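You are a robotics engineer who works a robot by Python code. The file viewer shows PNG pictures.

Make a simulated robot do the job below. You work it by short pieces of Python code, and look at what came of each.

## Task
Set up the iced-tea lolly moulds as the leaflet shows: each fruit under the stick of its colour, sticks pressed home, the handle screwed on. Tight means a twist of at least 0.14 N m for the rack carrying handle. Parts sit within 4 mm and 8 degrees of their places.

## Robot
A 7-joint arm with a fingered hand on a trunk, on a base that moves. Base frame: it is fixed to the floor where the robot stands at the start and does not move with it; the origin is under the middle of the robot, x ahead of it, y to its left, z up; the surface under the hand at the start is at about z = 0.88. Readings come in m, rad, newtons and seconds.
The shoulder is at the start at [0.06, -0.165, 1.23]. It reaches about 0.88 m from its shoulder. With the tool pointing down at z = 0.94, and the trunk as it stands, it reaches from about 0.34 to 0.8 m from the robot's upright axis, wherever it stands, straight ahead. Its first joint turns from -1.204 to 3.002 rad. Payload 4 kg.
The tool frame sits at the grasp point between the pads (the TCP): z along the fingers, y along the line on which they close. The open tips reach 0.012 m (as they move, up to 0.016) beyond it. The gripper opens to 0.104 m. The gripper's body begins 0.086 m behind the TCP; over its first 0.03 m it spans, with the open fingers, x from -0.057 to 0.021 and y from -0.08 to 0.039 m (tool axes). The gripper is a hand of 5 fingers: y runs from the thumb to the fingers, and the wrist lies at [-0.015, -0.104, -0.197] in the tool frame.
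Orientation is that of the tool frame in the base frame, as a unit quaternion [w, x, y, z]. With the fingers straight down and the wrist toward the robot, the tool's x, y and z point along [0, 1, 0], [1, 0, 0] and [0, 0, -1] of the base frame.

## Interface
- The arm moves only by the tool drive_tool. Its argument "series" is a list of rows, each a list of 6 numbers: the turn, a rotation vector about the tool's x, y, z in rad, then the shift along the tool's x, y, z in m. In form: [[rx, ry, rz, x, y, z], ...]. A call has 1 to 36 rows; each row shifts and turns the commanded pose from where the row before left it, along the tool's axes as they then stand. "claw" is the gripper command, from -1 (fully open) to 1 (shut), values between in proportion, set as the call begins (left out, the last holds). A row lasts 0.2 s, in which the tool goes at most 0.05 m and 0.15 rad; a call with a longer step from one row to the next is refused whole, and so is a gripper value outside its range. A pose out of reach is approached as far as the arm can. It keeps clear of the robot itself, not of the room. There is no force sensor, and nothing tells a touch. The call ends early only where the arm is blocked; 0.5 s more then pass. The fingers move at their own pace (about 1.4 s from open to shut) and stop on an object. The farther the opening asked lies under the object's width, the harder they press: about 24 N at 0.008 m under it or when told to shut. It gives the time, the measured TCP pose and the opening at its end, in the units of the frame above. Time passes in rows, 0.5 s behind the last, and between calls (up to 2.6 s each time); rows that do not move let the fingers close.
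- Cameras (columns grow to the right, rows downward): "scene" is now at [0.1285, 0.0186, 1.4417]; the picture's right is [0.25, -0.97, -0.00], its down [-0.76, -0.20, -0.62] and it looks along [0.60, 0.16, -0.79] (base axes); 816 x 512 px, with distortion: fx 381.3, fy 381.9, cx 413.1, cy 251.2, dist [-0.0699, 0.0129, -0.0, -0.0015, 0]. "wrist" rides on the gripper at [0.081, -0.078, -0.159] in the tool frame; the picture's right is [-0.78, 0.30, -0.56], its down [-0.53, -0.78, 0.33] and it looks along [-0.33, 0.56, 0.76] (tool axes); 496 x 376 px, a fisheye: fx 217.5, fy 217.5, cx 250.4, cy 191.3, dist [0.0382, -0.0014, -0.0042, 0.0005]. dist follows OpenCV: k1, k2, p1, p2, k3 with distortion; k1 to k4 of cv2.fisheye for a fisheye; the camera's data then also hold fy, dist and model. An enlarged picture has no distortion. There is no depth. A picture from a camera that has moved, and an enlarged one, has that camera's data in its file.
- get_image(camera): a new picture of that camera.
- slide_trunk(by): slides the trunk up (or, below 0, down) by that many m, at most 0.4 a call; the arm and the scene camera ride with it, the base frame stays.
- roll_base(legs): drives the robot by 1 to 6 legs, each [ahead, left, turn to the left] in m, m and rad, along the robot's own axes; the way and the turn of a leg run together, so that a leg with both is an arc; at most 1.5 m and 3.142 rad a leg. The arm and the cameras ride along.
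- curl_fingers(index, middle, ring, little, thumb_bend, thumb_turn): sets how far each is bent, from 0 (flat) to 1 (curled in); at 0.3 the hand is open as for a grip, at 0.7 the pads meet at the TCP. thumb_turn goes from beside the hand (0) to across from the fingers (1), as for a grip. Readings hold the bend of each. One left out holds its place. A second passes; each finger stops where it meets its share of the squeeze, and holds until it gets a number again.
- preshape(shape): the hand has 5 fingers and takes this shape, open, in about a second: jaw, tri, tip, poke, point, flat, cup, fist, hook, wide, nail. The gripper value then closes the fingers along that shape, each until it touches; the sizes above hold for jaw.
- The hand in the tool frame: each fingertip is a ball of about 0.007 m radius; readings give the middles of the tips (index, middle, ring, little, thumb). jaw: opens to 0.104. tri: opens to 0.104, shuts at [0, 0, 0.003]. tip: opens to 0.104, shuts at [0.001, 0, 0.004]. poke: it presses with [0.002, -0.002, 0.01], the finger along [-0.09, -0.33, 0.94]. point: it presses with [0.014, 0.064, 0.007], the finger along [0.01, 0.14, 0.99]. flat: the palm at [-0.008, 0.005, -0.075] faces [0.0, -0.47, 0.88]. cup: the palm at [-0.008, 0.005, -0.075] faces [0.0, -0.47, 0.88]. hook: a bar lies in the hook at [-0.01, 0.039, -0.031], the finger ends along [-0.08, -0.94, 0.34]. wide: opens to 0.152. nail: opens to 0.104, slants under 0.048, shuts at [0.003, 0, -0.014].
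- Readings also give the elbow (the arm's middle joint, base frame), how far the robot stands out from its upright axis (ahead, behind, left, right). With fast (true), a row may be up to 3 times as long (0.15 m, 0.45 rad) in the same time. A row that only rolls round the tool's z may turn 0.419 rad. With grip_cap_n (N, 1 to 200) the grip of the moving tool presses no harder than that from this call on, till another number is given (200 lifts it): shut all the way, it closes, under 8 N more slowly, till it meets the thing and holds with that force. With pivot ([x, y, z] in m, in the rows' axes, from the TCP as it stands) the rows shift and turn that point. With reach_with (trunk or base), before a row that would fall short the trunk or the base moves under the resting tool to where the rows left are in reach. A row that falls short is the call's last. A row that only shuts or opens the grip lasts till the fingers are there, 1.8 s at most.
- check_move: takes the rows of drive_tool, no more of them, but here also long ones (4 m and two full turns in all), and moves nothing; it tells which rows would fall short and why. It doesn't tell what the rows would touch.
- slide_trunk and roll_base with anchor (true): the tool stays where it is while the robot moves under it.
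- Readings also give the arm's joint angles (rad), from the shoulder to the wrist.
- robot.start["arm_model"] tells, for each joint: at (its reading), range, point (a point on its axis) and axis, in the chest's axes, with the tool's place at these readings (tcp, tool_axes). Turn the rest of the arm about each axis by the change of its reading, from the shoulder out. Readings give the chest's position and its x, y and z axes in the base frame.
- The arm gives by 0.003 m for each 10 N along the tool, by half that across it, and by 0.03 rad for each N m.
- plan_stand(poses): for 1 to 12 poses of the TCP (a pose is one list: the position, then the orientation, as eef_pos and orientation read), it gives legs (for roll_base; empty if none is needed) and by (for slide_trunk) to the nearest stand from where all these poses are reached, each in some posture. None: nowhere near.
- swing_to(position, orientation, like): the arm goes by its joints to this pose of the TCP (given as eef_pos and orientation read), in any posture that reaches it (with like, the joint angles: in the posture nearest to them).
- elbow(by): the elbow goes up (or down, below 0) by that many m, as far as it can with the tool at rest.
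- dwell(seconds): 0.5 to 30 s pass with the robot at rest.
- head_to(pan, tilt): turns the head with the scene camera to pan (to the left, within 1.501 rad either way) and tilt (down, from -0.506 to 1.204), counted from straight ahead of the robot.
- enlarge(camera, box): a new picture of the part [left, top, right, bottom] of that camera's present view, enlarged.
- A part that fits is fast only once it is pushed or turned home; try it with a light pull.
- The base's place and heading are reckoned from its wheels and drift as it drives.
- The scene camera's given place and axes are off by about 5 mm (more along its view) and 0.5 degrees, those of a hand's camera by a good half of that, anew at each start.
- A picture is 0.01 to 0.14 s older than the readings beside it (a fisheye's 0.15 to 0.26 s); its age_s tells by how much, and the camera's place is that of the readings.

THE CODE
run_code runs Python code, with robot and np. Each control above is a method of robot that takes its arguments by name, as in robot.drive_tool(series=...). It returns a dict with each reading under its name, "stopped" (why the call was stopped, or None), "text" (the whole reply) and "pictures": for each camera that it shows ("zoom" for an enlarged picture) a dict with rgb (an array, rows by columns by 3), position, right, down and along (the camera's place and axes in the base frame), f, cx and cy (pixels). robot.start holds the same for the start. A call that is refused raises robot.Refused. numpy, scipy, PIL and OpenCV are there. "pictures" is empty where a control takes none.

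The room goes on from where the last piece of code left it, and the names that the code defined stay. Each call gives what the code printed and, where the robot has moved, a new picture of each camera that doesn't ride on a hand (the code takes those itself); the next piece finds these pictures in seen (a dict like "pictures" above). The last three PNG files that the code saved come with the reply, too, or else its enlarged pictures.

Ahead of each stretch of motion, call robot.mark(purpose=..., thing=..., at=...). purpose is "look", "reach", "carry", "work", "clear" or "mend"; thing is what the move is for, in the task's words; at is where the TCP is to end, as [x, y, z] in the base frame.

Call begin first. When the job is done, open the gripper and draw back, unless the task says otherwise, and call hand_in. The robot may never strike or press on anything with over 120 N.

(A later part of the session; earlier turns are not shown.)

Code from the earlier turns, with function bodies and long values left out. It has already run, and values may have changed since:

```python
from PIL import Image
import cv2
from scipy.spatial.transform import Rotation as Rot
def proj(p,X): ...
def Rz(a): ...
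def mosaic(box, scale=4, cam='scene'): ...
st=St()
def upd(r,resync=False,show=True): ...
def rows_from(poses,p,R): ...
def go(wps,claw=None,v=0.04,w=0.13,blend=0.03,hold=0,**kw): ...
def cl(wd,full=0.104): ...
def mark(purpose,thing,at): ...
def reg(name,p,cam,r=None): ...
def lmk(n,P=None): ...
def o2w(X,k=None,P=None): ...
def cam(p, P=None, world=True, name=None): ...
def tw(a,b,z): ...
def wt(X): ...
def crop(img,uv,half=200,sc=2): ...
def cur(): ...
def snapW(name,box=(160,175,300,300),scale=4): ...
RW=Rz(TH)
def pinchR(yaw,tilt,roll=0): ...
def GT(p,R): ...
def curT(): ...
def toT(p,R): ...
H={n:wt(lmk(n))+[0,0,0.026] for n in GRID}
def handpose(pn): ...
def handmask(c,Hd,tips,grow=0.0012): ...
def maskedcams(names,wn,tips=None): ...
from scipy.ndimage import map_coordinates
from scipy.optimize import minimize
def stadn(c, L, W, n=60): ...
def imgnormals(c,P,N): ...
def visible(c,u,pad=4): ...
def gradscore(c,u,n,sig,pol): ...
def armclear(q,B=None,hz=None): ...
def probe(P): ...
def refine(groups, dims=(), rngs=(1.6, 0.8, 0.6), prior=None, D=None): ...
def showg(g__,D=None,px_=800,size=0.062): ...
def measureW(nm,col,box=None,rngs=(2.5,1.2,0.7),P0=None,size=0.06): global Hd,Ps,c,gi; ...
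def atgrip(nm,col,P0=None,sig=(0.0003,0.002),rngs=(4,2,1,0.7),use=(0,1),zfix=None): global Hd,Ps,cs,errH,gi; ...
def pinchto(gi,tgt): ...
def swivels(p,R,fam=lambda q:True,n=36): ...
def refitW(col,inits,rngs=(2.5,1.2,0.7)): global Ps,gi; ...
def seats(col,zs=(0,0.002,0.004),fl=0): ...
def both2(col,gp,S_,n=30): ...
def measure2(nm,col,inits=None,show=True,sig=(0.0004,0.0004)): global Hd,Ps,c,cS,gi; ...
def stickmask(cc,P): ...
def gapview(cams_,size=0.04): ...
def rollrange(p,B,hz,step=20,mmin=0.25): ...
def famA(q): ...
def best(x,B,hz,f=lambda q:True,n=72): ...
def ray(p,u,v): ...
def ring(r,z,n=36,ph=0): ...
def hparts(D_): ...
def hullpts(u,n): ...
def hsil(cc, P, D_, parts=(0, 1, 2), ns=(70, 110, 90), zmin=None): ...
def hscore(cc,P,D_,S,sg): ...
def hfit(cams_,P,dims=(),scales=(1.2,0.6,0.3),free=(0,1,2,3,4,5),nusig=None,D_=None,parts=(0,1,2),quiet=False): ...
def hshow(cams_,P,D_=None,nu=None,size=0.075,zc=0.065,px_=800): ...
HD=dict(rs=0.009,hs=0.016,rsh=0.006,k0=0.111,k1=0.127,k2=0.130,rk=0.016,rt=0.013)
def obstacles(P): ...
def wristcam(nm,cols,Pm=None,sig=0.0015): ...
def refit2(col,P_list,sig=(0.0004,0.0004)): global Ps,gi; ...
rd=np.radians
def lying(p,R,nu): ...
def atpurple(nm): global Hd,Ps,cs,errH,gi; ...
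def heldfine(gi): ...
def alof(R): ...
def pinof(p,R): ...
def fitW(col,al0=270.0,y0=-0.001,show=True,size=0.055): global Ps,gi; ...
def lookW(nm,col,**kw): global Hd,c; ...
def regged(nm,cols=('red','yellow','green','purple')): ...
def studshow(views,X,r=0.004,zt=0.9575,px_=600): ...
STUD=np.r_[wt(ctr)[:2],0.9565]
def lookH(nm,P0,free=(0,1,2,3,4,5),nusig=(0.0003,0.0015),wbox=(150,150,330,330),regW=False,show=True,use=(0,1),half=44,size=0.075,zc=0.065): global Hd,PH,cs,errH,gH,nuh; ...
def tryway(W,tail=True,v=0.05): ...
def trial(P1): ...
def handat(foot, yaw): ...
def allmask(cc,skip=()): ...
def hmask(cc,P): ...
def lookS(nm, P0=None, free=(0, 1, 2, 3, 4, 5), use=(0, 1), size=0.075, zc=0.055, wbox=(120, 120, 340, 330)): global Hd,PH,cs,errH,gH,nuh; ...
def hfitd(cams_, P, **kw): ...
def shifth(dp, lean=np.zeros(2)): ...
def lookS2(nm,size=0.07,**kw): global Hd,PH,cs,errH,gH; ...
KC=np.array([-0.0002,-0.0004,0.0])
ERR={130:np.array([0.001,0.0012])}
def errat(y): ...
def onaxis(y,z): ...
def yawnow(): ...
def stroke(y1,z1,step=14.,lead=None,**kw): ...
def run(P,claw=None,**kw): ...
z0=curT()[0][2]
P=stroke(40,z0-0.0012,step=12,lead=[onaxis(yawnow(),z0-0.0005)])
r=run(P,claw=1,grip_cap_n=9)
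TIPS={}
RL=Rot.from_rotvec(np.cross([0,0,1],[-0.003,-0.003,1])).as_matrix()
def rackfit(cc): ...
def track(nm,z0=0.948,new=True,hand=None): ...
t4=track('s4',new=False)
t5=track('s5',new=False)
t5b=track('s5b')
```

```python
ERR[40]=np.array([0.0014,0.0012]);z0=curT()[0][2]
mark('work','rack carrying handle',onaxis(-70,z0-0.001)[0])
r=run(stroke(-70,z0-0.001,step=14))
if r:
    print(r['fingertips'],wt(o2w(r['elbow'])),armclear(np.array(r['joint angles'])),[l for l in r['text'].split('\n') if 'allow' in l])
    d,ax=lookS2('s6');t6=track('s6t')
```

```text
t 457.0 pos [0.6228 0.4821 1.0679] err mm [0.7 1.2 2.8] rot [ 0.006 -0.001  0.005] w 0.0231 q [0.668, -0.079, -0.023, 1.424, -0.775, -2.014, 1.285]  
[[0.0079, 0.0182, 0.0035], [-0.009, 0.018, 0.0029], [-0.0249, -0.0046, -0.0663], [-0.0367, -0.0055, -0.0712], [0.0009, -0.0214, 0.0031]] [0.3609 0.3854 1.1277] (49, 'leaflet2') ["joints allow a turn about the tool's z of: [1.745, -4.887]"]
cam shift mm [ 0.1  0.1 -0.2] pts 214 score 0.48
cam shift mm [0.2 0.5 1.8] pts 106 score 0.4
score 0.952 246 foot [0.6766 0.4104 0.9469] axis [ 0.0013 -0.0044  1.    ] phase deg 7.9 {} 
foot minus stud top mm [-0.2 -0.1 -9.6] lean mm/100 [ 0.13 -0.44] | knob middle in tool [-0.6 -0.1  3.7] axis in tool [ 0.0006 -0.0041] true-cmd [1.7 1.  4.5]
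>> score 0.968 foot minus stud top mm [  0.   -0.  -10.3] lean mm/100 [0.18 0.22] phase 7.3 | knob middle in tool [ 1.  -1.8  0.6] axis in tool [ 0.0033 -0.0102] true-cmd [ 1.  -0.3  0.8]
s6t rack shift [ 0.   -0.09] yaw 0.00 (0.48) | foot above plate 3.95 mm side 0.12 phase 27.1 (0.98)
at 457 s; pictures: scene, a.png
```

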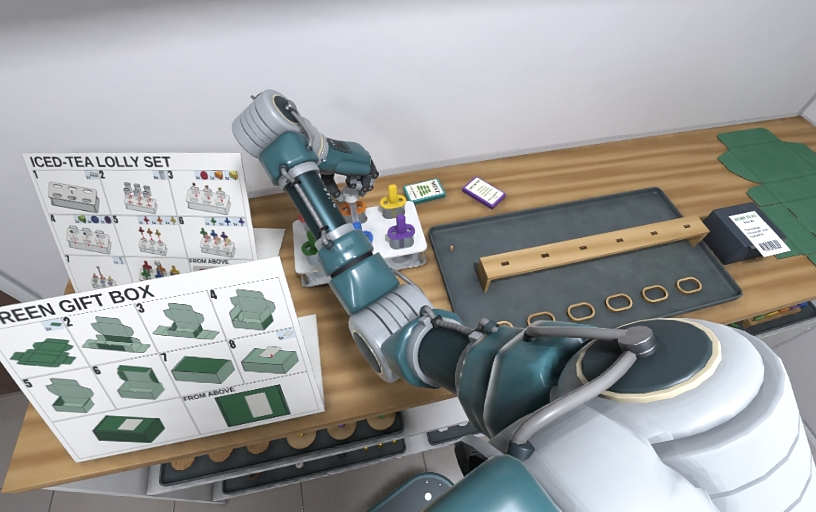

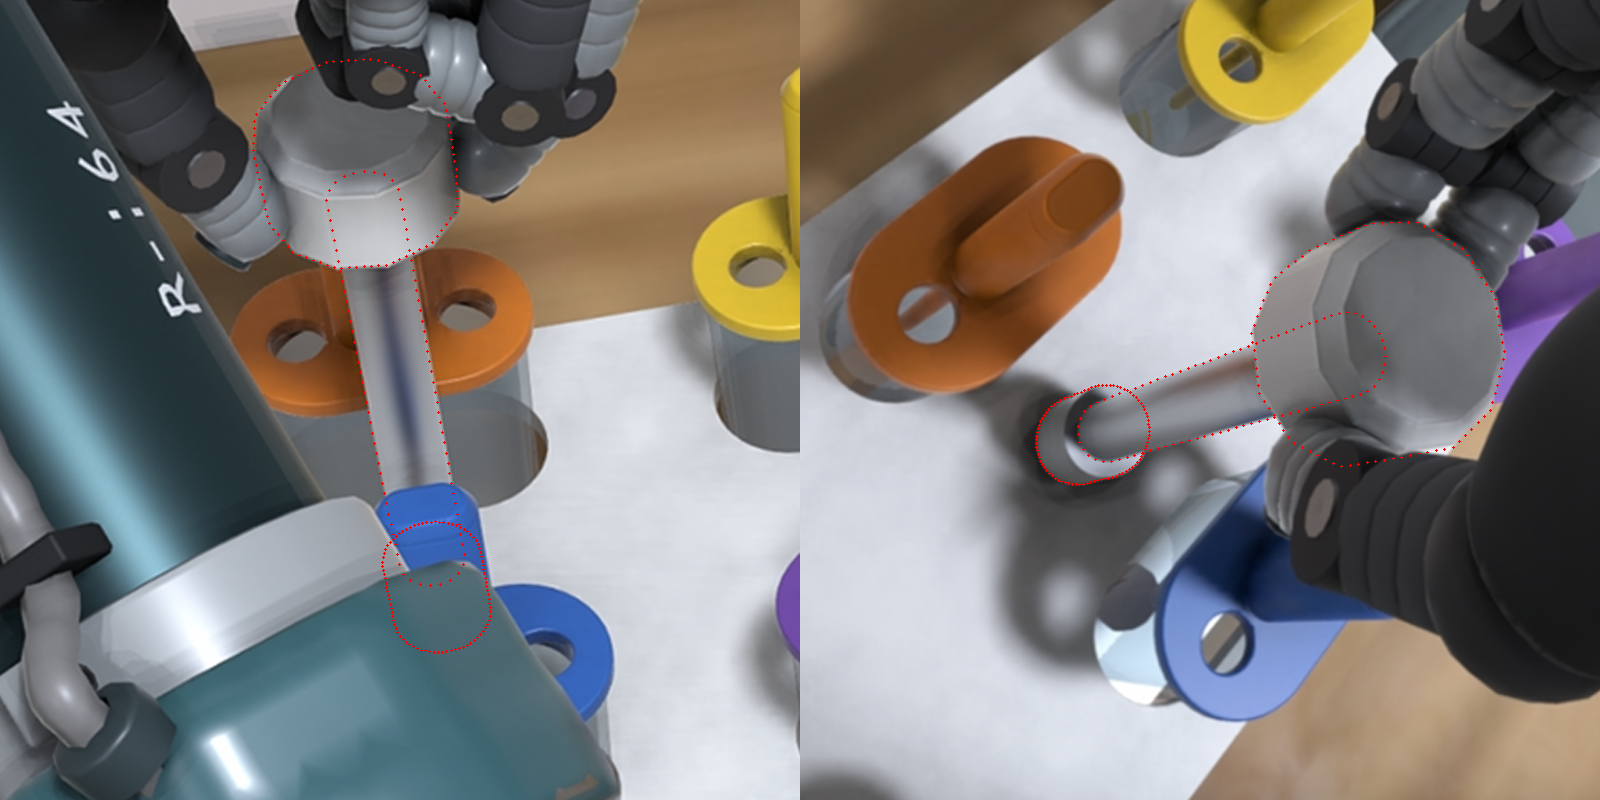

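```python
ERR[-70]=np.array([0.0013,0.0006])
def back(y1,zg,w=0.046):
    mark('work','rack carrying handle',onaxis(y1,zg)[0])
    z0=curT()[0][2];y0=yawnow();n=int(np.ceil(abs(y1-y0)/19.))+1;wt_=np.ones(n);wt_[0]=0.5;wt_[-1]=0.5;s=np.cumsum(wt_)/wt_.sum()
    P=[(st.p.copy(),st.R.copy())]+[onaxis(y0+(y1-y0)*t,z0+(zg-z0)*min(1,3*t)) for t in s]
    return run(P,claw=cl(w))
r=back(135,0.9464+0.1222)
print(r['fingertips'],wt(o2w(r['elbow'])))
t7=track('s7t',0.9464);d,ax=lookS2('s7',P0=t7[1])
```

```text
t 461.7 pos [0.6218 0.4806 1.0688] err mm [ 0.1 -0.7  0.2] rot [0.001 0.003 0.002] w 0.0456 q [1.005, 0.531, -0.593, 0.922, 1.424, -1.897, -1.745]  
[[0.0078, 0.03, 0.0035], [-0.0093, 0.0297, 0.004], [-0.025, -0.0071, -0.0541], [-0.0359, -0.0085, -0.0616], [-0.0002, -0.0305, 0.0033]] [0.4652 0.2232 1.2302]
s7t rack shift [-0.12  0.05] yaw 0.06 (0.83) | foot above plate 4.40 mm side 0.23 phase 6.4 (1.00)
cam shift mm [-0.1 -0.   0.3] pts 211 score 0.83
cam shift mm [ 0.8 -1.4  0.4] pts 102 score 0.74
score 0.946 293 foot [0.6769 0.4104 0.9477] axis [-0.0043 -0.003   1.    ] phase deg 7.9 {} 
foot minus stud top mm [ 0.1 -0.1 -8.8] lean mm/100 [-0.43 -0.3 ] | knob middle in tool [-0.5  0.5  2.3] axis in tool [0.0065 0.0012] true-cmd [ 1.  -0.2  0.4]
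>> score 0.951 foot minus stud top mm [ 0.1  0.  -9. ] lean mm/100 [-0.45 -0.51] phase 8.8 | knob middle in tool [-0.2  0.2  1.5] axis in tool [ 0.008  -0.0001] true-cmd [ 1.   0.2 -0.6]
at 462 s; pictures: scene, a.png
```

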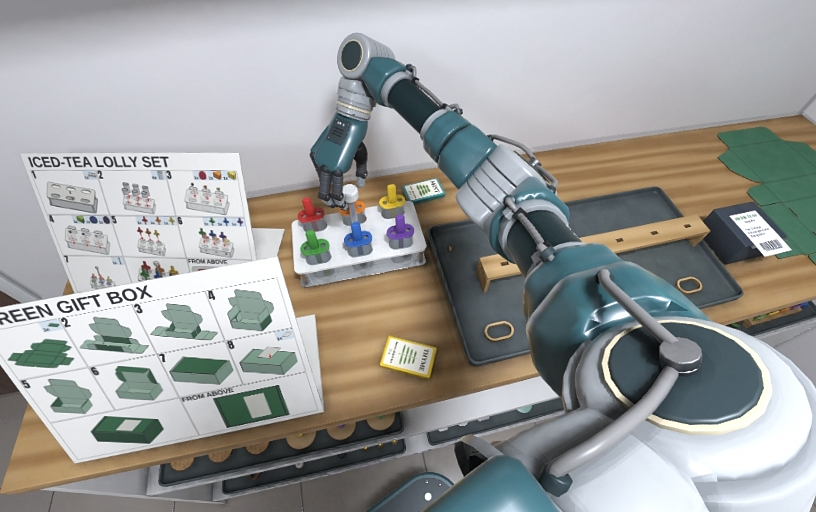

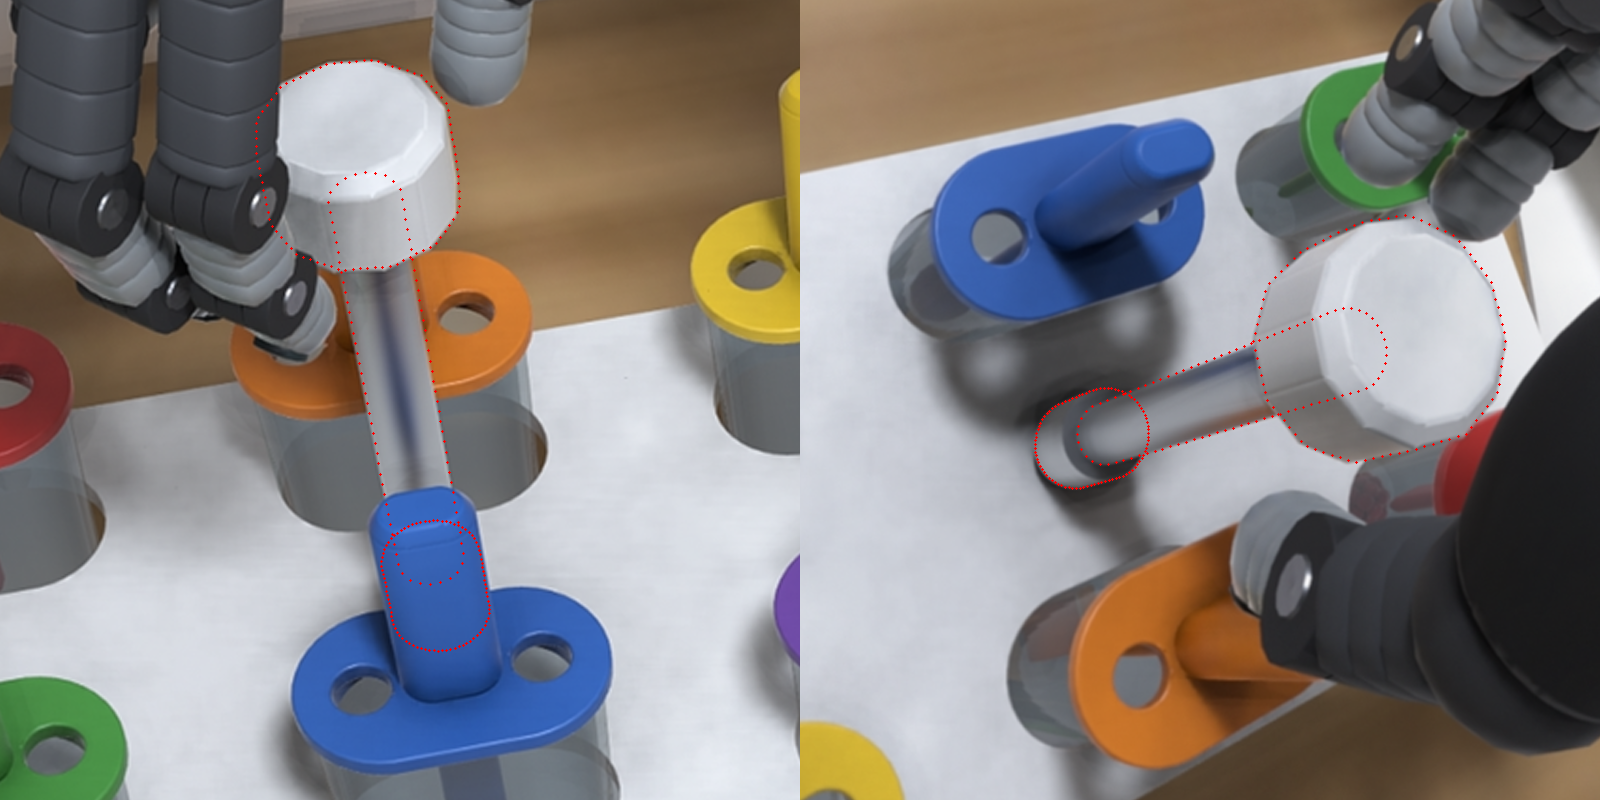

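```python
def wphase(nm,new=True,Hh=None):
    # knob's twist against the hand (deg, mod 30) from the wrist picture, with the chamfer's edges
    if new: snapW(nm,(205,165,295,255),6)
    (cc,),Hd_=maskedcams((nm,),nm);out=[]
    def pts(x):
        P=[];T=[]
        for r_,z in ((HD['rk'],HD['k1']),(HD['rt'],HD['k2']),(HD['rk'],HD['k0'])):
            V=ring(r_,0.119-z+0.002,12,np.radians(x[0]))+[x[1]/1000,x[2]/1000,x[3]/1000];E=np.roll(V,-1,0)-V
            for t in (0.12,0.3,0.7,0.88): P.append(V+E*t);T.append(E)
        return np.vstack(P)@Hd_[1].T+Hd_[0],np.vstack(T)@Hd_[1].T
    P,T=pts([0,0,0,0]);k=visible(cc,proj(cc,P),8);k[96:]&=((P[96:]-Hd_[0])@Hd_[1])[:,:2]@[0.72,-0.69]>0.002
    def f(x,sg):
        P,T=pts(x);u=proj(cc,P[k]);e=proj(cc,P[k]+T[k]*0.01)-u;n=np.c_[e[:,1],-e[:,0]];n/=np.linalg.norm(n,axis=1)[:,None];return -gradscore(cc,u,n,sg,0).sum()
    for ph in (0,7.5,15,22.5):
        x=np.array([ph,0,-0.3,0.])
        for sg,s_ in ((4.0,1.0),(2.0,0.4)):
            o_=minimize(f,x,args=(sg,),method='Nelder-Mead',options=dict(initial_simplex=x+np.vstack([np.zeros(4),np.diag([4,1,1,1])*s_]),xatol=0.02,fatol=0.01));x=o_.x
        out.append((o_.fun,x))
    fn,x=min(out,key=lambda o:o[0]);print(nm,'knob against hand %.1f deg'%(x[0]%30),'middle',(x[1:]+[0,0,2]).round(2),'score %.2f'%(-fn/k.sum()),[round(o[1][0]%30,1) for o in out])
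    X=Hd_[0];px=cc['f']/((X-cc['position'])@cc['along'])/1000;half=int(0.034*px*1000);im,fm=crop(cc['rgb'],proj(cc,X)[0],half,400/half)
    for q_ in fm(proj(cc,pts(x)[0][k])): cv2.circle(im,(int(round(q_[0])),int(round(q_[1]))),1,(255,0,0),-1)
    return x,cv2.resize(im,(800,800))
w0,im0=wphase('k1')
def turn(y1,dz,cap,step=14.,z0=None):
    z0=curT()[0][2];mark('work','rack carrying handle',onaxis(y1,z0+dz)[0])
    return run([(st.p.copy(),st.R.copy())]+stroke(y1,z0+dz,step=step),claw=1,grip_cap_n=cap)
r=turn(-50,-0.0016,9)
print(r['fingertips'],armclear(np.array(r['joint angles'])))
w1,im1=wphase('k2');t8=track('s8t',0.946)
Image.fromarray(np.hstack([im0,im1])).save('a.png')
```

```text
k1 knob against hand 10.6 deg middle [-0.7   0.22  2.25] score 0.89 [np.float64(4.7), np.float64(10.6), np.float64(16.1), np.float64(25.9)]
t 466.0 pos [0.622  0.4832 1.0665] err mm [-0.2  1.7 -0.5] rot [0.004 0.002 0.002] w 0.0234 q [0.613, 0.182, -0.29, 1.588, -0.358, -2.007, 1.229]  
[[0.0089, 0.0186, 0.0038], [-0.0087, 0.0195, 0.004], [-0.0247, -0.0038, -0.0652], [-0.0379, -0.0058, -0.0716], [0.0011, -0.0208, 0.0036]] (78, 'leaflet2')
k2 knob against hand 5.4 deg middle [ 0.43 -0.27  1.01] score 0.92 [np.float64(5.4), np.float64(7.3), np.float64(18.7), np.float64(28.0)]
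s8t rack shift [-0.25  0.05] yaw -0.01 (0.31) | foot above plate 23.86 mm side 11.48 phase 16.1 (0.90)
at 466 s; pictures: scene, a.png
```

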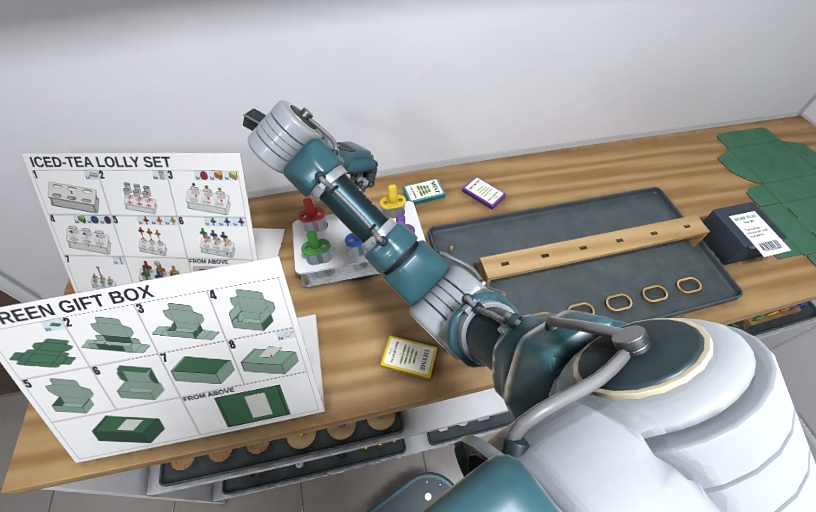

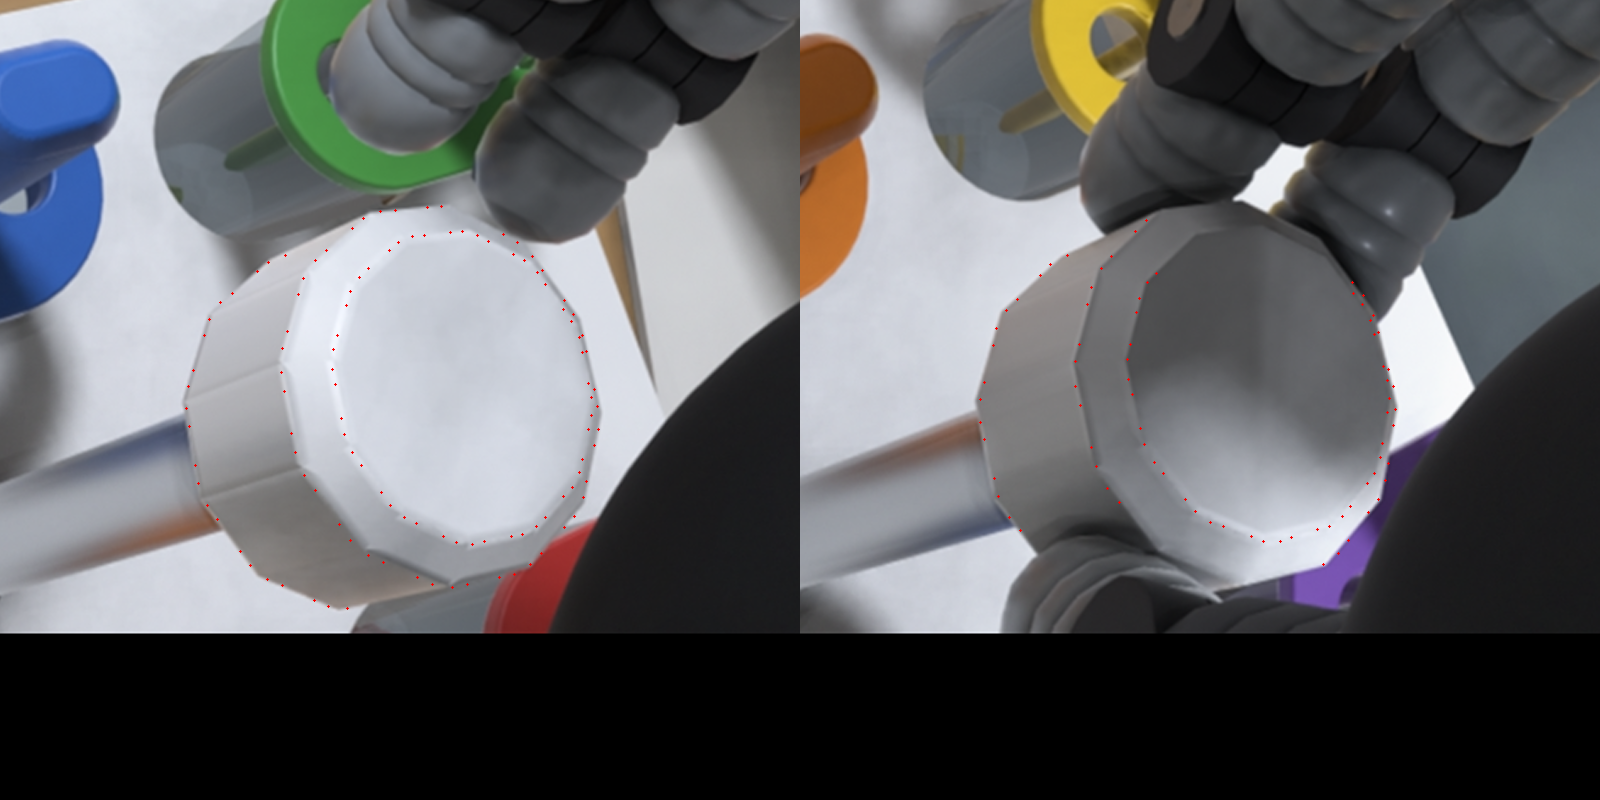

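```python
r=back(135,0.946+0.1235)
t9=track('s9t',0.946)
```

```text
t 469.9 pos [0.6213 0.4811 1.0702] err mm [-0.4 -0.2  0.7] rot [0.006 0.005 0.005] w 0.0448 q [1.012, 0.539, -0.614, 0.922, 1.449, -1.89, -1.745]  
s9t rack shift [-0.15 -0.12] yaw 0.07 (0.83) | foot above plate 3.87 mm side 0.26 phase 27.1 (1.00)
at 470 s; pictures: scene, 1976_zoom.png, 1977_zoom.png, 1978_zoom.png
```

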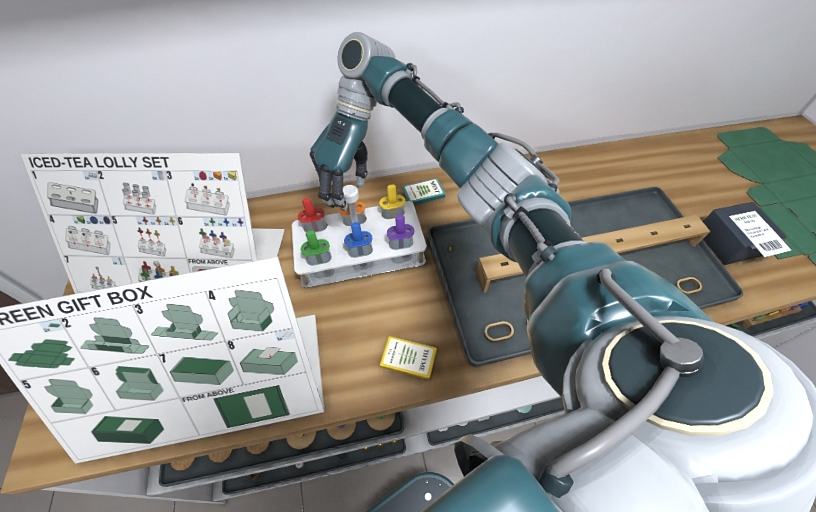

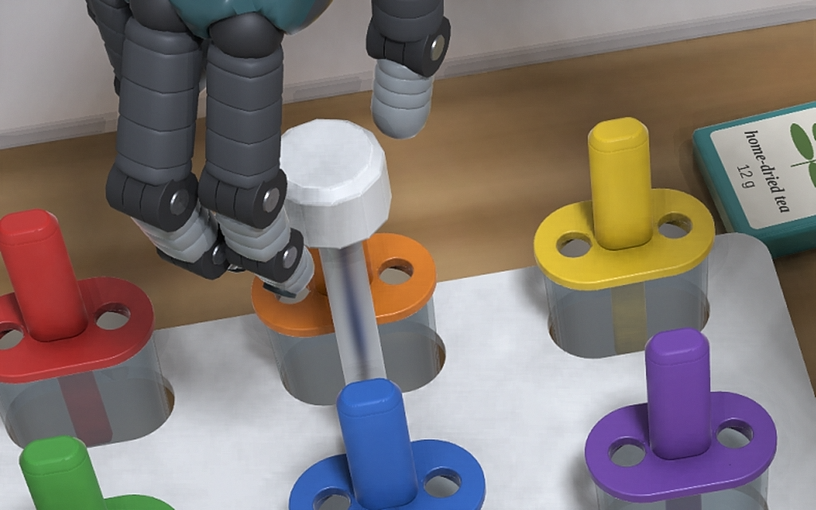

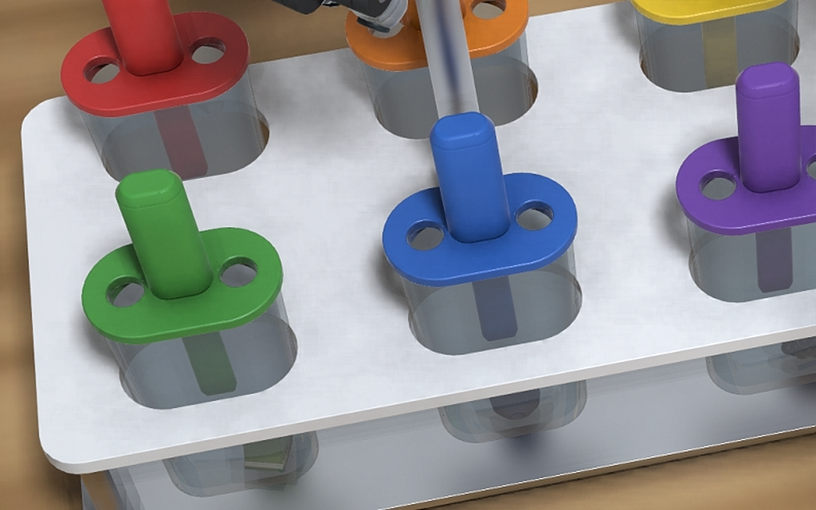

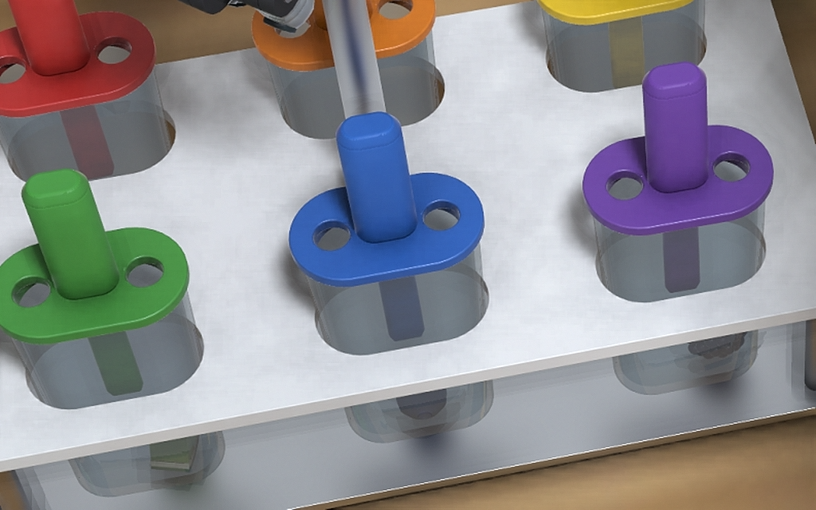

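```python
def wphase(nm,new=True):
    if new: snapW(nm,(205,165,295,268),6);TIPS[nm]=st.r['fingertips']
    (cc,),Hd_=maskedcams((nm,),nm,tips=TIPS.get(nm))
    g_=np.log(np.asarray(cc['rgb']).astype(np.float32).mean(2)+12);G2={}
    for sg in (3.5,1.8): b_=cv2.GaussianBlur(g_,(0,0),sg);G2[sg]=(cv2.Sobel(b_,cv2.CV_32F,1,0,ksize=1)*sg,cv2.Sobel(b_,cv2.CV_32F,0,1,ksize=1)*sg)
    def pts(x):
        P=[];T=[];o=np.array([x[1],x[2],x[3]])/1000
        for r_,z in ((HD['rk'],HD['k1']),(HD['rt'],HD['k2']),(HD['rk'],HD['k0'])):
            V=ring(r_,0.119-z,12,np.radians(x[0]))+o;E=np.roll(V,-1,0)-V
            for t in (0.05,0.18,0.5,0.82,0.95): P.append(V+E*t);T.append(E)
        V=ring(HD['rk'],0,12,np.radians(x[0]))+o
        for z in (-0.006,-0.003,0,0.003,0.006): P.append(V+[0,0,z]);T.append(np.tile([0,0,0.008],(12,1)))
        P=np.vstack(P);T=np.vstack(T);return P@Hd_[1].T+Hd_[0],T@Hd_[1].T,P-o
    def f(x,sg):
        P,T,Lc=pts(x);u=proj(cc,P);fr=Lc[:,:2]@[0.72,-0.69]/0.016;w=np.ones(len(P));w[120:]=np.clip((fr[120:]-0.1)*4,0,1);w[60:120]=np.clip((fr[60:120]+0.5)*4,0,1)
        w*=map_coordinates(VIS,[u[:,1],u[:,0]],order=1)
        e=proj(cc,P+T*0.01)-u;n=np.c_[e[:,1],-e[:,0]];n/=np.linalg.norm(n,axis=1)[:,None];gx,gy=G2[sg]
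        s=np.abs(map_coordinates(gx,[u[:,1],u[:,0]],order=1)*n[:,0]+map_coordinates(gy,[u[:,1],u[:,0]],order=1)*n[:,1]);return -(w*np.sqrt(s)).sum()/w.sum()
    VIS=cv2.GaussianBlur(1.0-cv2.dilate(cc['mask'],np.ones((15,15),'uint8')).astype(np.float32),(0,0),8);out=[]
    for ph in np.arange(0,30,5):
        x=np.array([ph,0,-0.3,2.])
        for sg,s_ in ((3.5,1.0),(1.8,0.4)):
            o_=minimize(f,x,args=(sg,),method='Nelder-Mead',options=dict(initial_simplex=x+np.vstack([np.zeros(4),np.diag([4,1,1,1])*s_]),xatol=0.02,fatol=1e-4));x=o_.x
        out.append((o_.fun,x))
    fn,x=min(out,key=lambda o:o[0]);print(nm,'knob against hand %.1f deg'%(x[0]%30),'middle',x[1:].round(2),[(round(float(o[1][0]%30),1),round(float(-o[0]),3)) for o in sorted(out,key=lambda o:o[0])[:4]])
    X=Hd_[0];px=cc['f']/((X-cc['position'])@cc['along'])/1000;half=int(0.034*px*1000);im,fm=crop(cc['rgb'],proj(cc,X)[0],half,400/half);im=np.clip((im/255.)**0.7*270,0,255).astype('uint8')
    V=ring(HD['rk'],0.119-HD['k1'],12,np.radians(x[0]))+x[1:]/1000
    for q_ in fm(proj(cc,V@Hd_[1].T+Hd_[0])): cv2.circle(im,(int(round(q_[0])),int(round(q_[1]))),3,(255,0,0),-1)
    return x,cv2.resize(im,(800,800))
TIPS['k1']=st.r['fingertips'];TIPS['k2']=[[0.0089,0.0186,0.0038],[-0.0087,0.0195,0.004],[-0.0247,-0.0038,-0.0652],[-0.0379,-0.0058,-0.0716],[0.0011,-0.0208,0.0036]]
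a1=wphase('k1',False);a2=wphase('k2',False);Image.fromarray(np.hstack([a1[1],a2[1]])).save('b.png')
w0,im0=wphase('k3')
r=turn(-45,-0.0016,9)
w1,im1=wphase('k4');Image.fromarray(np.hstack([im0,im1])).save('a.png')
```

```text
k1 knob against hand 7.1 deg middle [-0.46  0.08  1.7 ] [(7.1, 0.307), (7.0, 0.307), (7.3, 0.306), (11.0, 0.304)]
k2 knob against hand 3.0 deg middle [ 0.23 -0.01  1.52] [(3.0, 0.359), (10.8, 0.354), (0.0, 0.353), (11.9, 0.347)]
k3 knob against hand 17.9 deg middle [ 0.35 -1.66  3.9 ] [(17.9, 0.304), (17.7, 0.303), (12.4, 0.302), (1.5, 0.297)]
t 474.3 pos [0.622  0.4828 1.0689] err mm [-0.2  1.3  1. ] rot [ 0.002 -0.008 -0.002] w 0.0211 q [0.639, 0.316, -0.426, 1.63, -0.161, -2.005, 1.307]  
k4 knob against hand 21.2 deg middle [0.5  0.15 5.01] [(21.2, 0.342), (13.1, 0.338), (12.7, 0.337), (25.0, 0.335)]
at 474 s; pictures: scene, b.png, a.png
```

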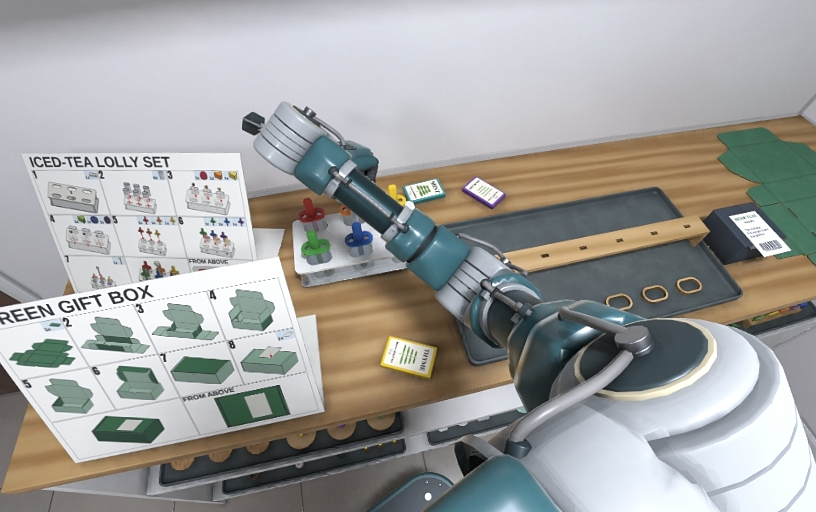

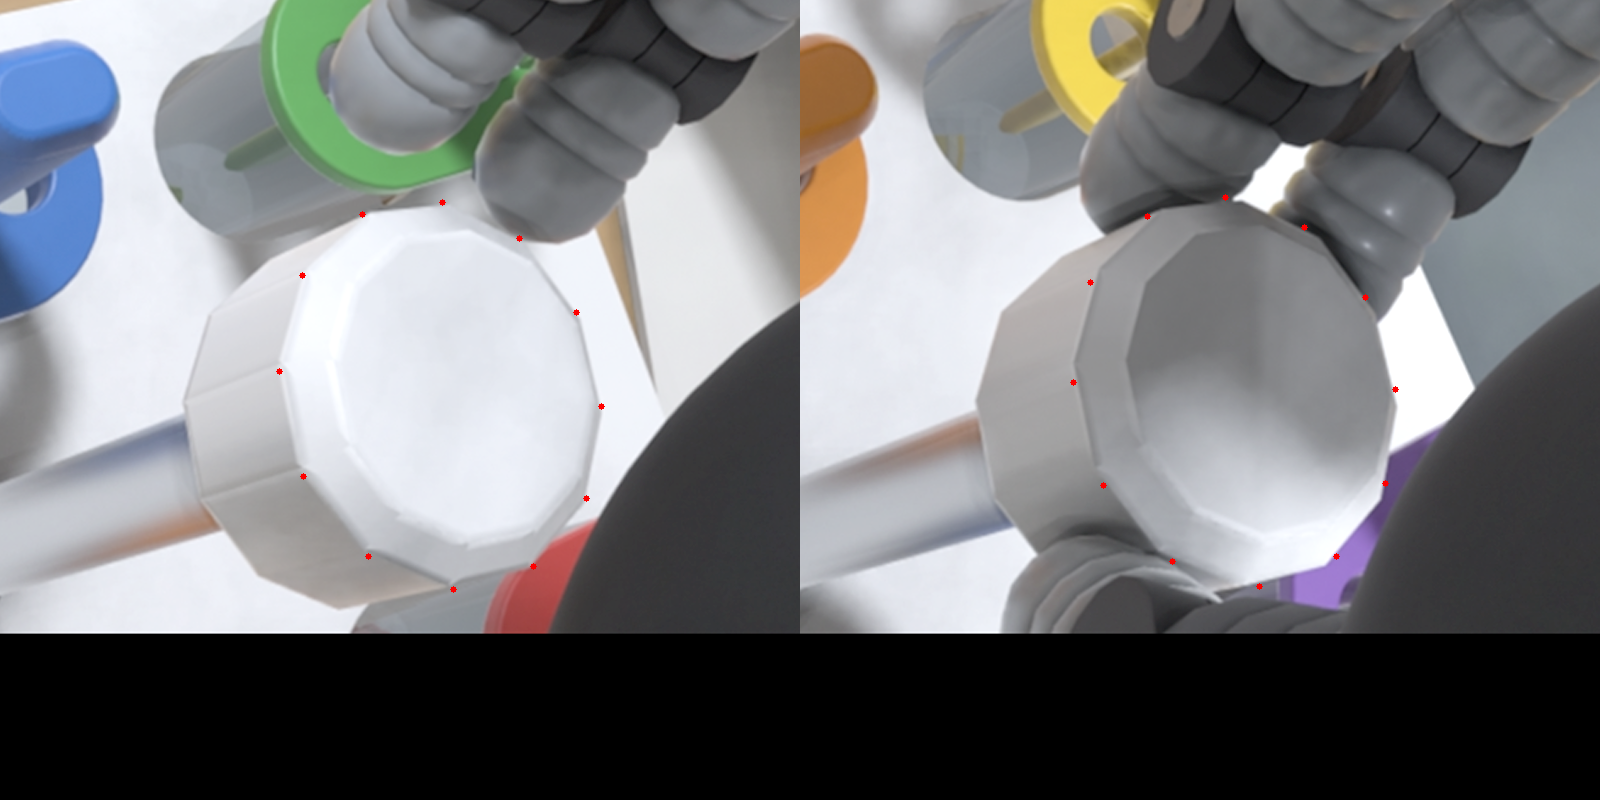

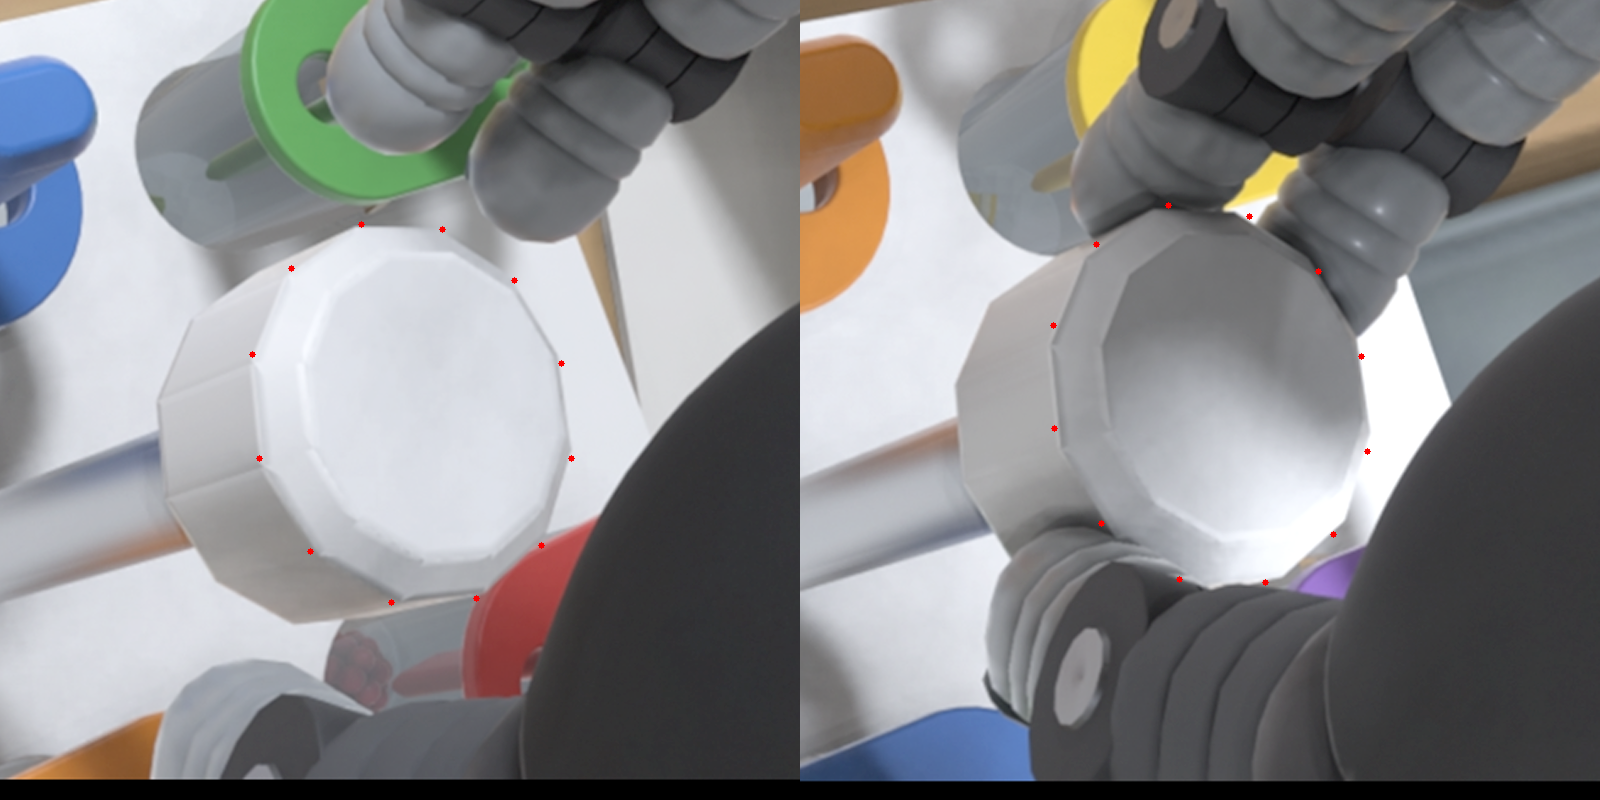

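```python
def track2(nm,z0):
    cc,P=track(nm,z0);return wt(P[0])[2]
def knobpic(nm):
    snapW(nm,(205,165,295,268),6);(cc,),Hd_=maskedcams((nm,),nm);X=Hd_[0];px=cc['f']/((X-cc['position'])@cc['along'])/1000;half=int(0.03*px*1000);im,fm=crop(cc['rgb'],proj(cc,X)[0],half,300/half)
    return cv2.resize(np.clip((im/255.)**0.8*260,0,255).astype('uint8'),(600,600))
zf=0.9424+0.0033;ims=[];last=0.9424+0.00387
for i in range(2):
    r=back(135,zf+0.1228)
    if r is None: break
    zf=track2('s1%dt'%i,zf)
    if last-zf<0.0003 or zf<0.9442: print('stop',last-zf);break
    last=zf;a_=knobpic('k1%da'%i);r=turn(-45,-0.0014,9)
    if r is None: break
    ims.append(np.hstack([a_,knobpic('k1%db'%i)]));zf-=0.0006
Image.fromarray(np.vstack(ims)).save('a.png')
```

```text
t 478.4 pos [0.6218 0.4809 1.0695] err mm [ 0.1 -0.4  1. ] rot [0.    0.004 0.004] w 0.0456 q [1.023, 0.545, -0.644, 0.916, 1.468, -1.878, -1.745]  
s10t rack shift [-0.14 -0.06] yaw 0.04 (0.82) | foot above plate 3.08 mm side 0.19 phase 3.7 (1.00)
t 482.8 pos [0.6222 0.4821 1.0681] err mm [-0.   0.6  1. ] rot [ 0.001 -0.002 -0.004] w 0.0231 q [0.649, 0.337, -0.454, 1.628, -0.122, -2.012, 1.337]  
t 486.7 pos [0.6203 0.4821 1.067 ] err mm [-1.4  0.8 -0.7] rot [0.005 0.004 0.002] w 0.0462 q [1.023, 0.553, -0.661, 0.92, 1.489, -1.866, -1.744]  
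s11t rack shift [-0.27 -0.09] yaw 0.06 (0.82) | foot above plate 2.51 mm side 0.23 phase 29.0 (1.00)
t 491.3 pos [0.6227 0.482  1.0684] err mm [0.5 0.5 2.1] rot [ 0.003 -0.007 -0.005] w 0.0234 q [0.658, 0.354, -0.478, 1.627, -0.098, -2.009, 1.363]
at 491 s; pictures: scene, a.png
```

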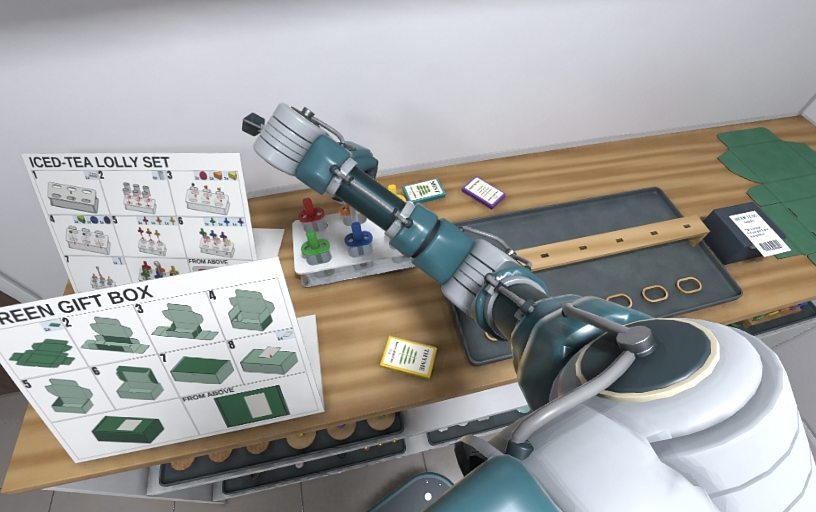

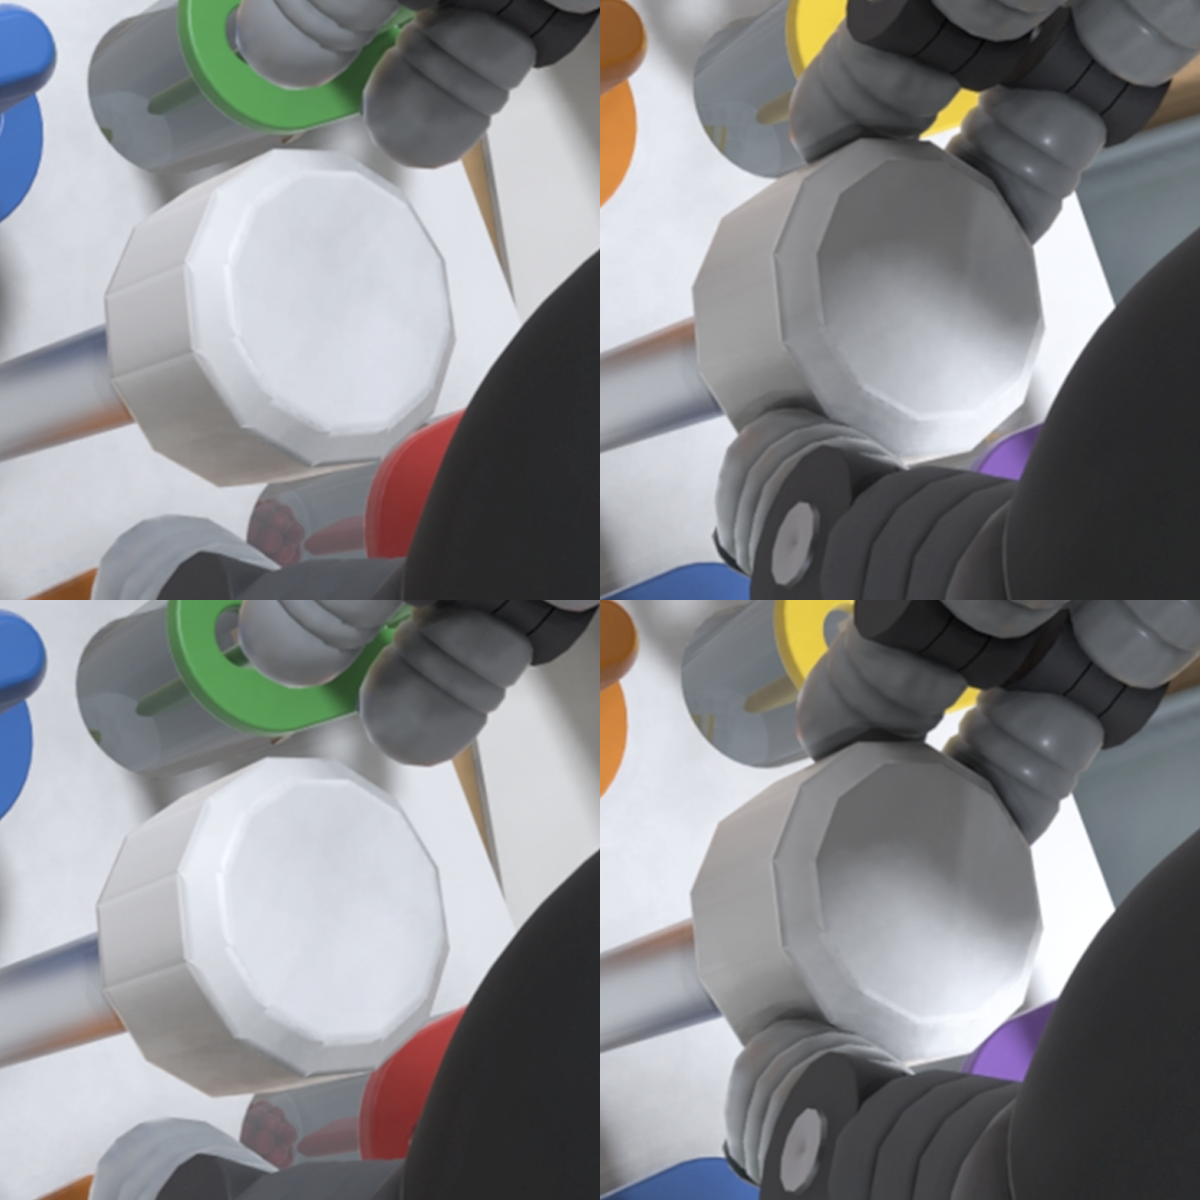

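```python
r=back(135,zf+0.1228);zf=track2('s12t',zf)
if zf>0.9424+0.0015:
    a_=knobpic('k12a');r=turn(-45,-0.0016,9);b_=knobpic('k12b');zf-=0.000625
    r=back(135,zf+0.1228);zf=track2('s13t',zf);c_=knobpic('k13a')
    Image.fromarray(np.hstack([a_,b_,c_])).save('a.png')
```

```text
t 495.2 pos [0.6214 0.4818 1.0675] err mm [-0.3  0.5  0.4] rot [ 0.003 -0.001 -0.002] w 0.0459 q [1.026, 0.559, -0.681, 0.925, 1.501, -1.852, -1.744]  
s12t rack shift [-0.29 -0.07] yaw 0.06 (0.83) | foot above plate 1.89 mm side 0.27 phase 0.1 (1.00)
t 499.3 pos [0.6218 0.4826 1.0664] err mm [-0.4  1.1  0.9] rot [ 0.001 -0.002 -0.004] w 0.0243 q [0.674, 0.38, -0.511, 1.623, -0.052, -2.012, 1.393]  
t 503.2 pos [0.6219 0.482  1.0669] err mm [0.2 0.7 0.4] rot [0.    0.    0.002] w 0.0458 q [1.035, 0.565, -0.707, 0.92, 1.518, -1.843, -1.745]  
s13t rack shift [-0.18 -0.08] yaw 0.05 (0.83) | foot above plate 1.19 mm side 0.27 phase 1.6 (1.00)
at 503 s; pictures: scene, a.png
```

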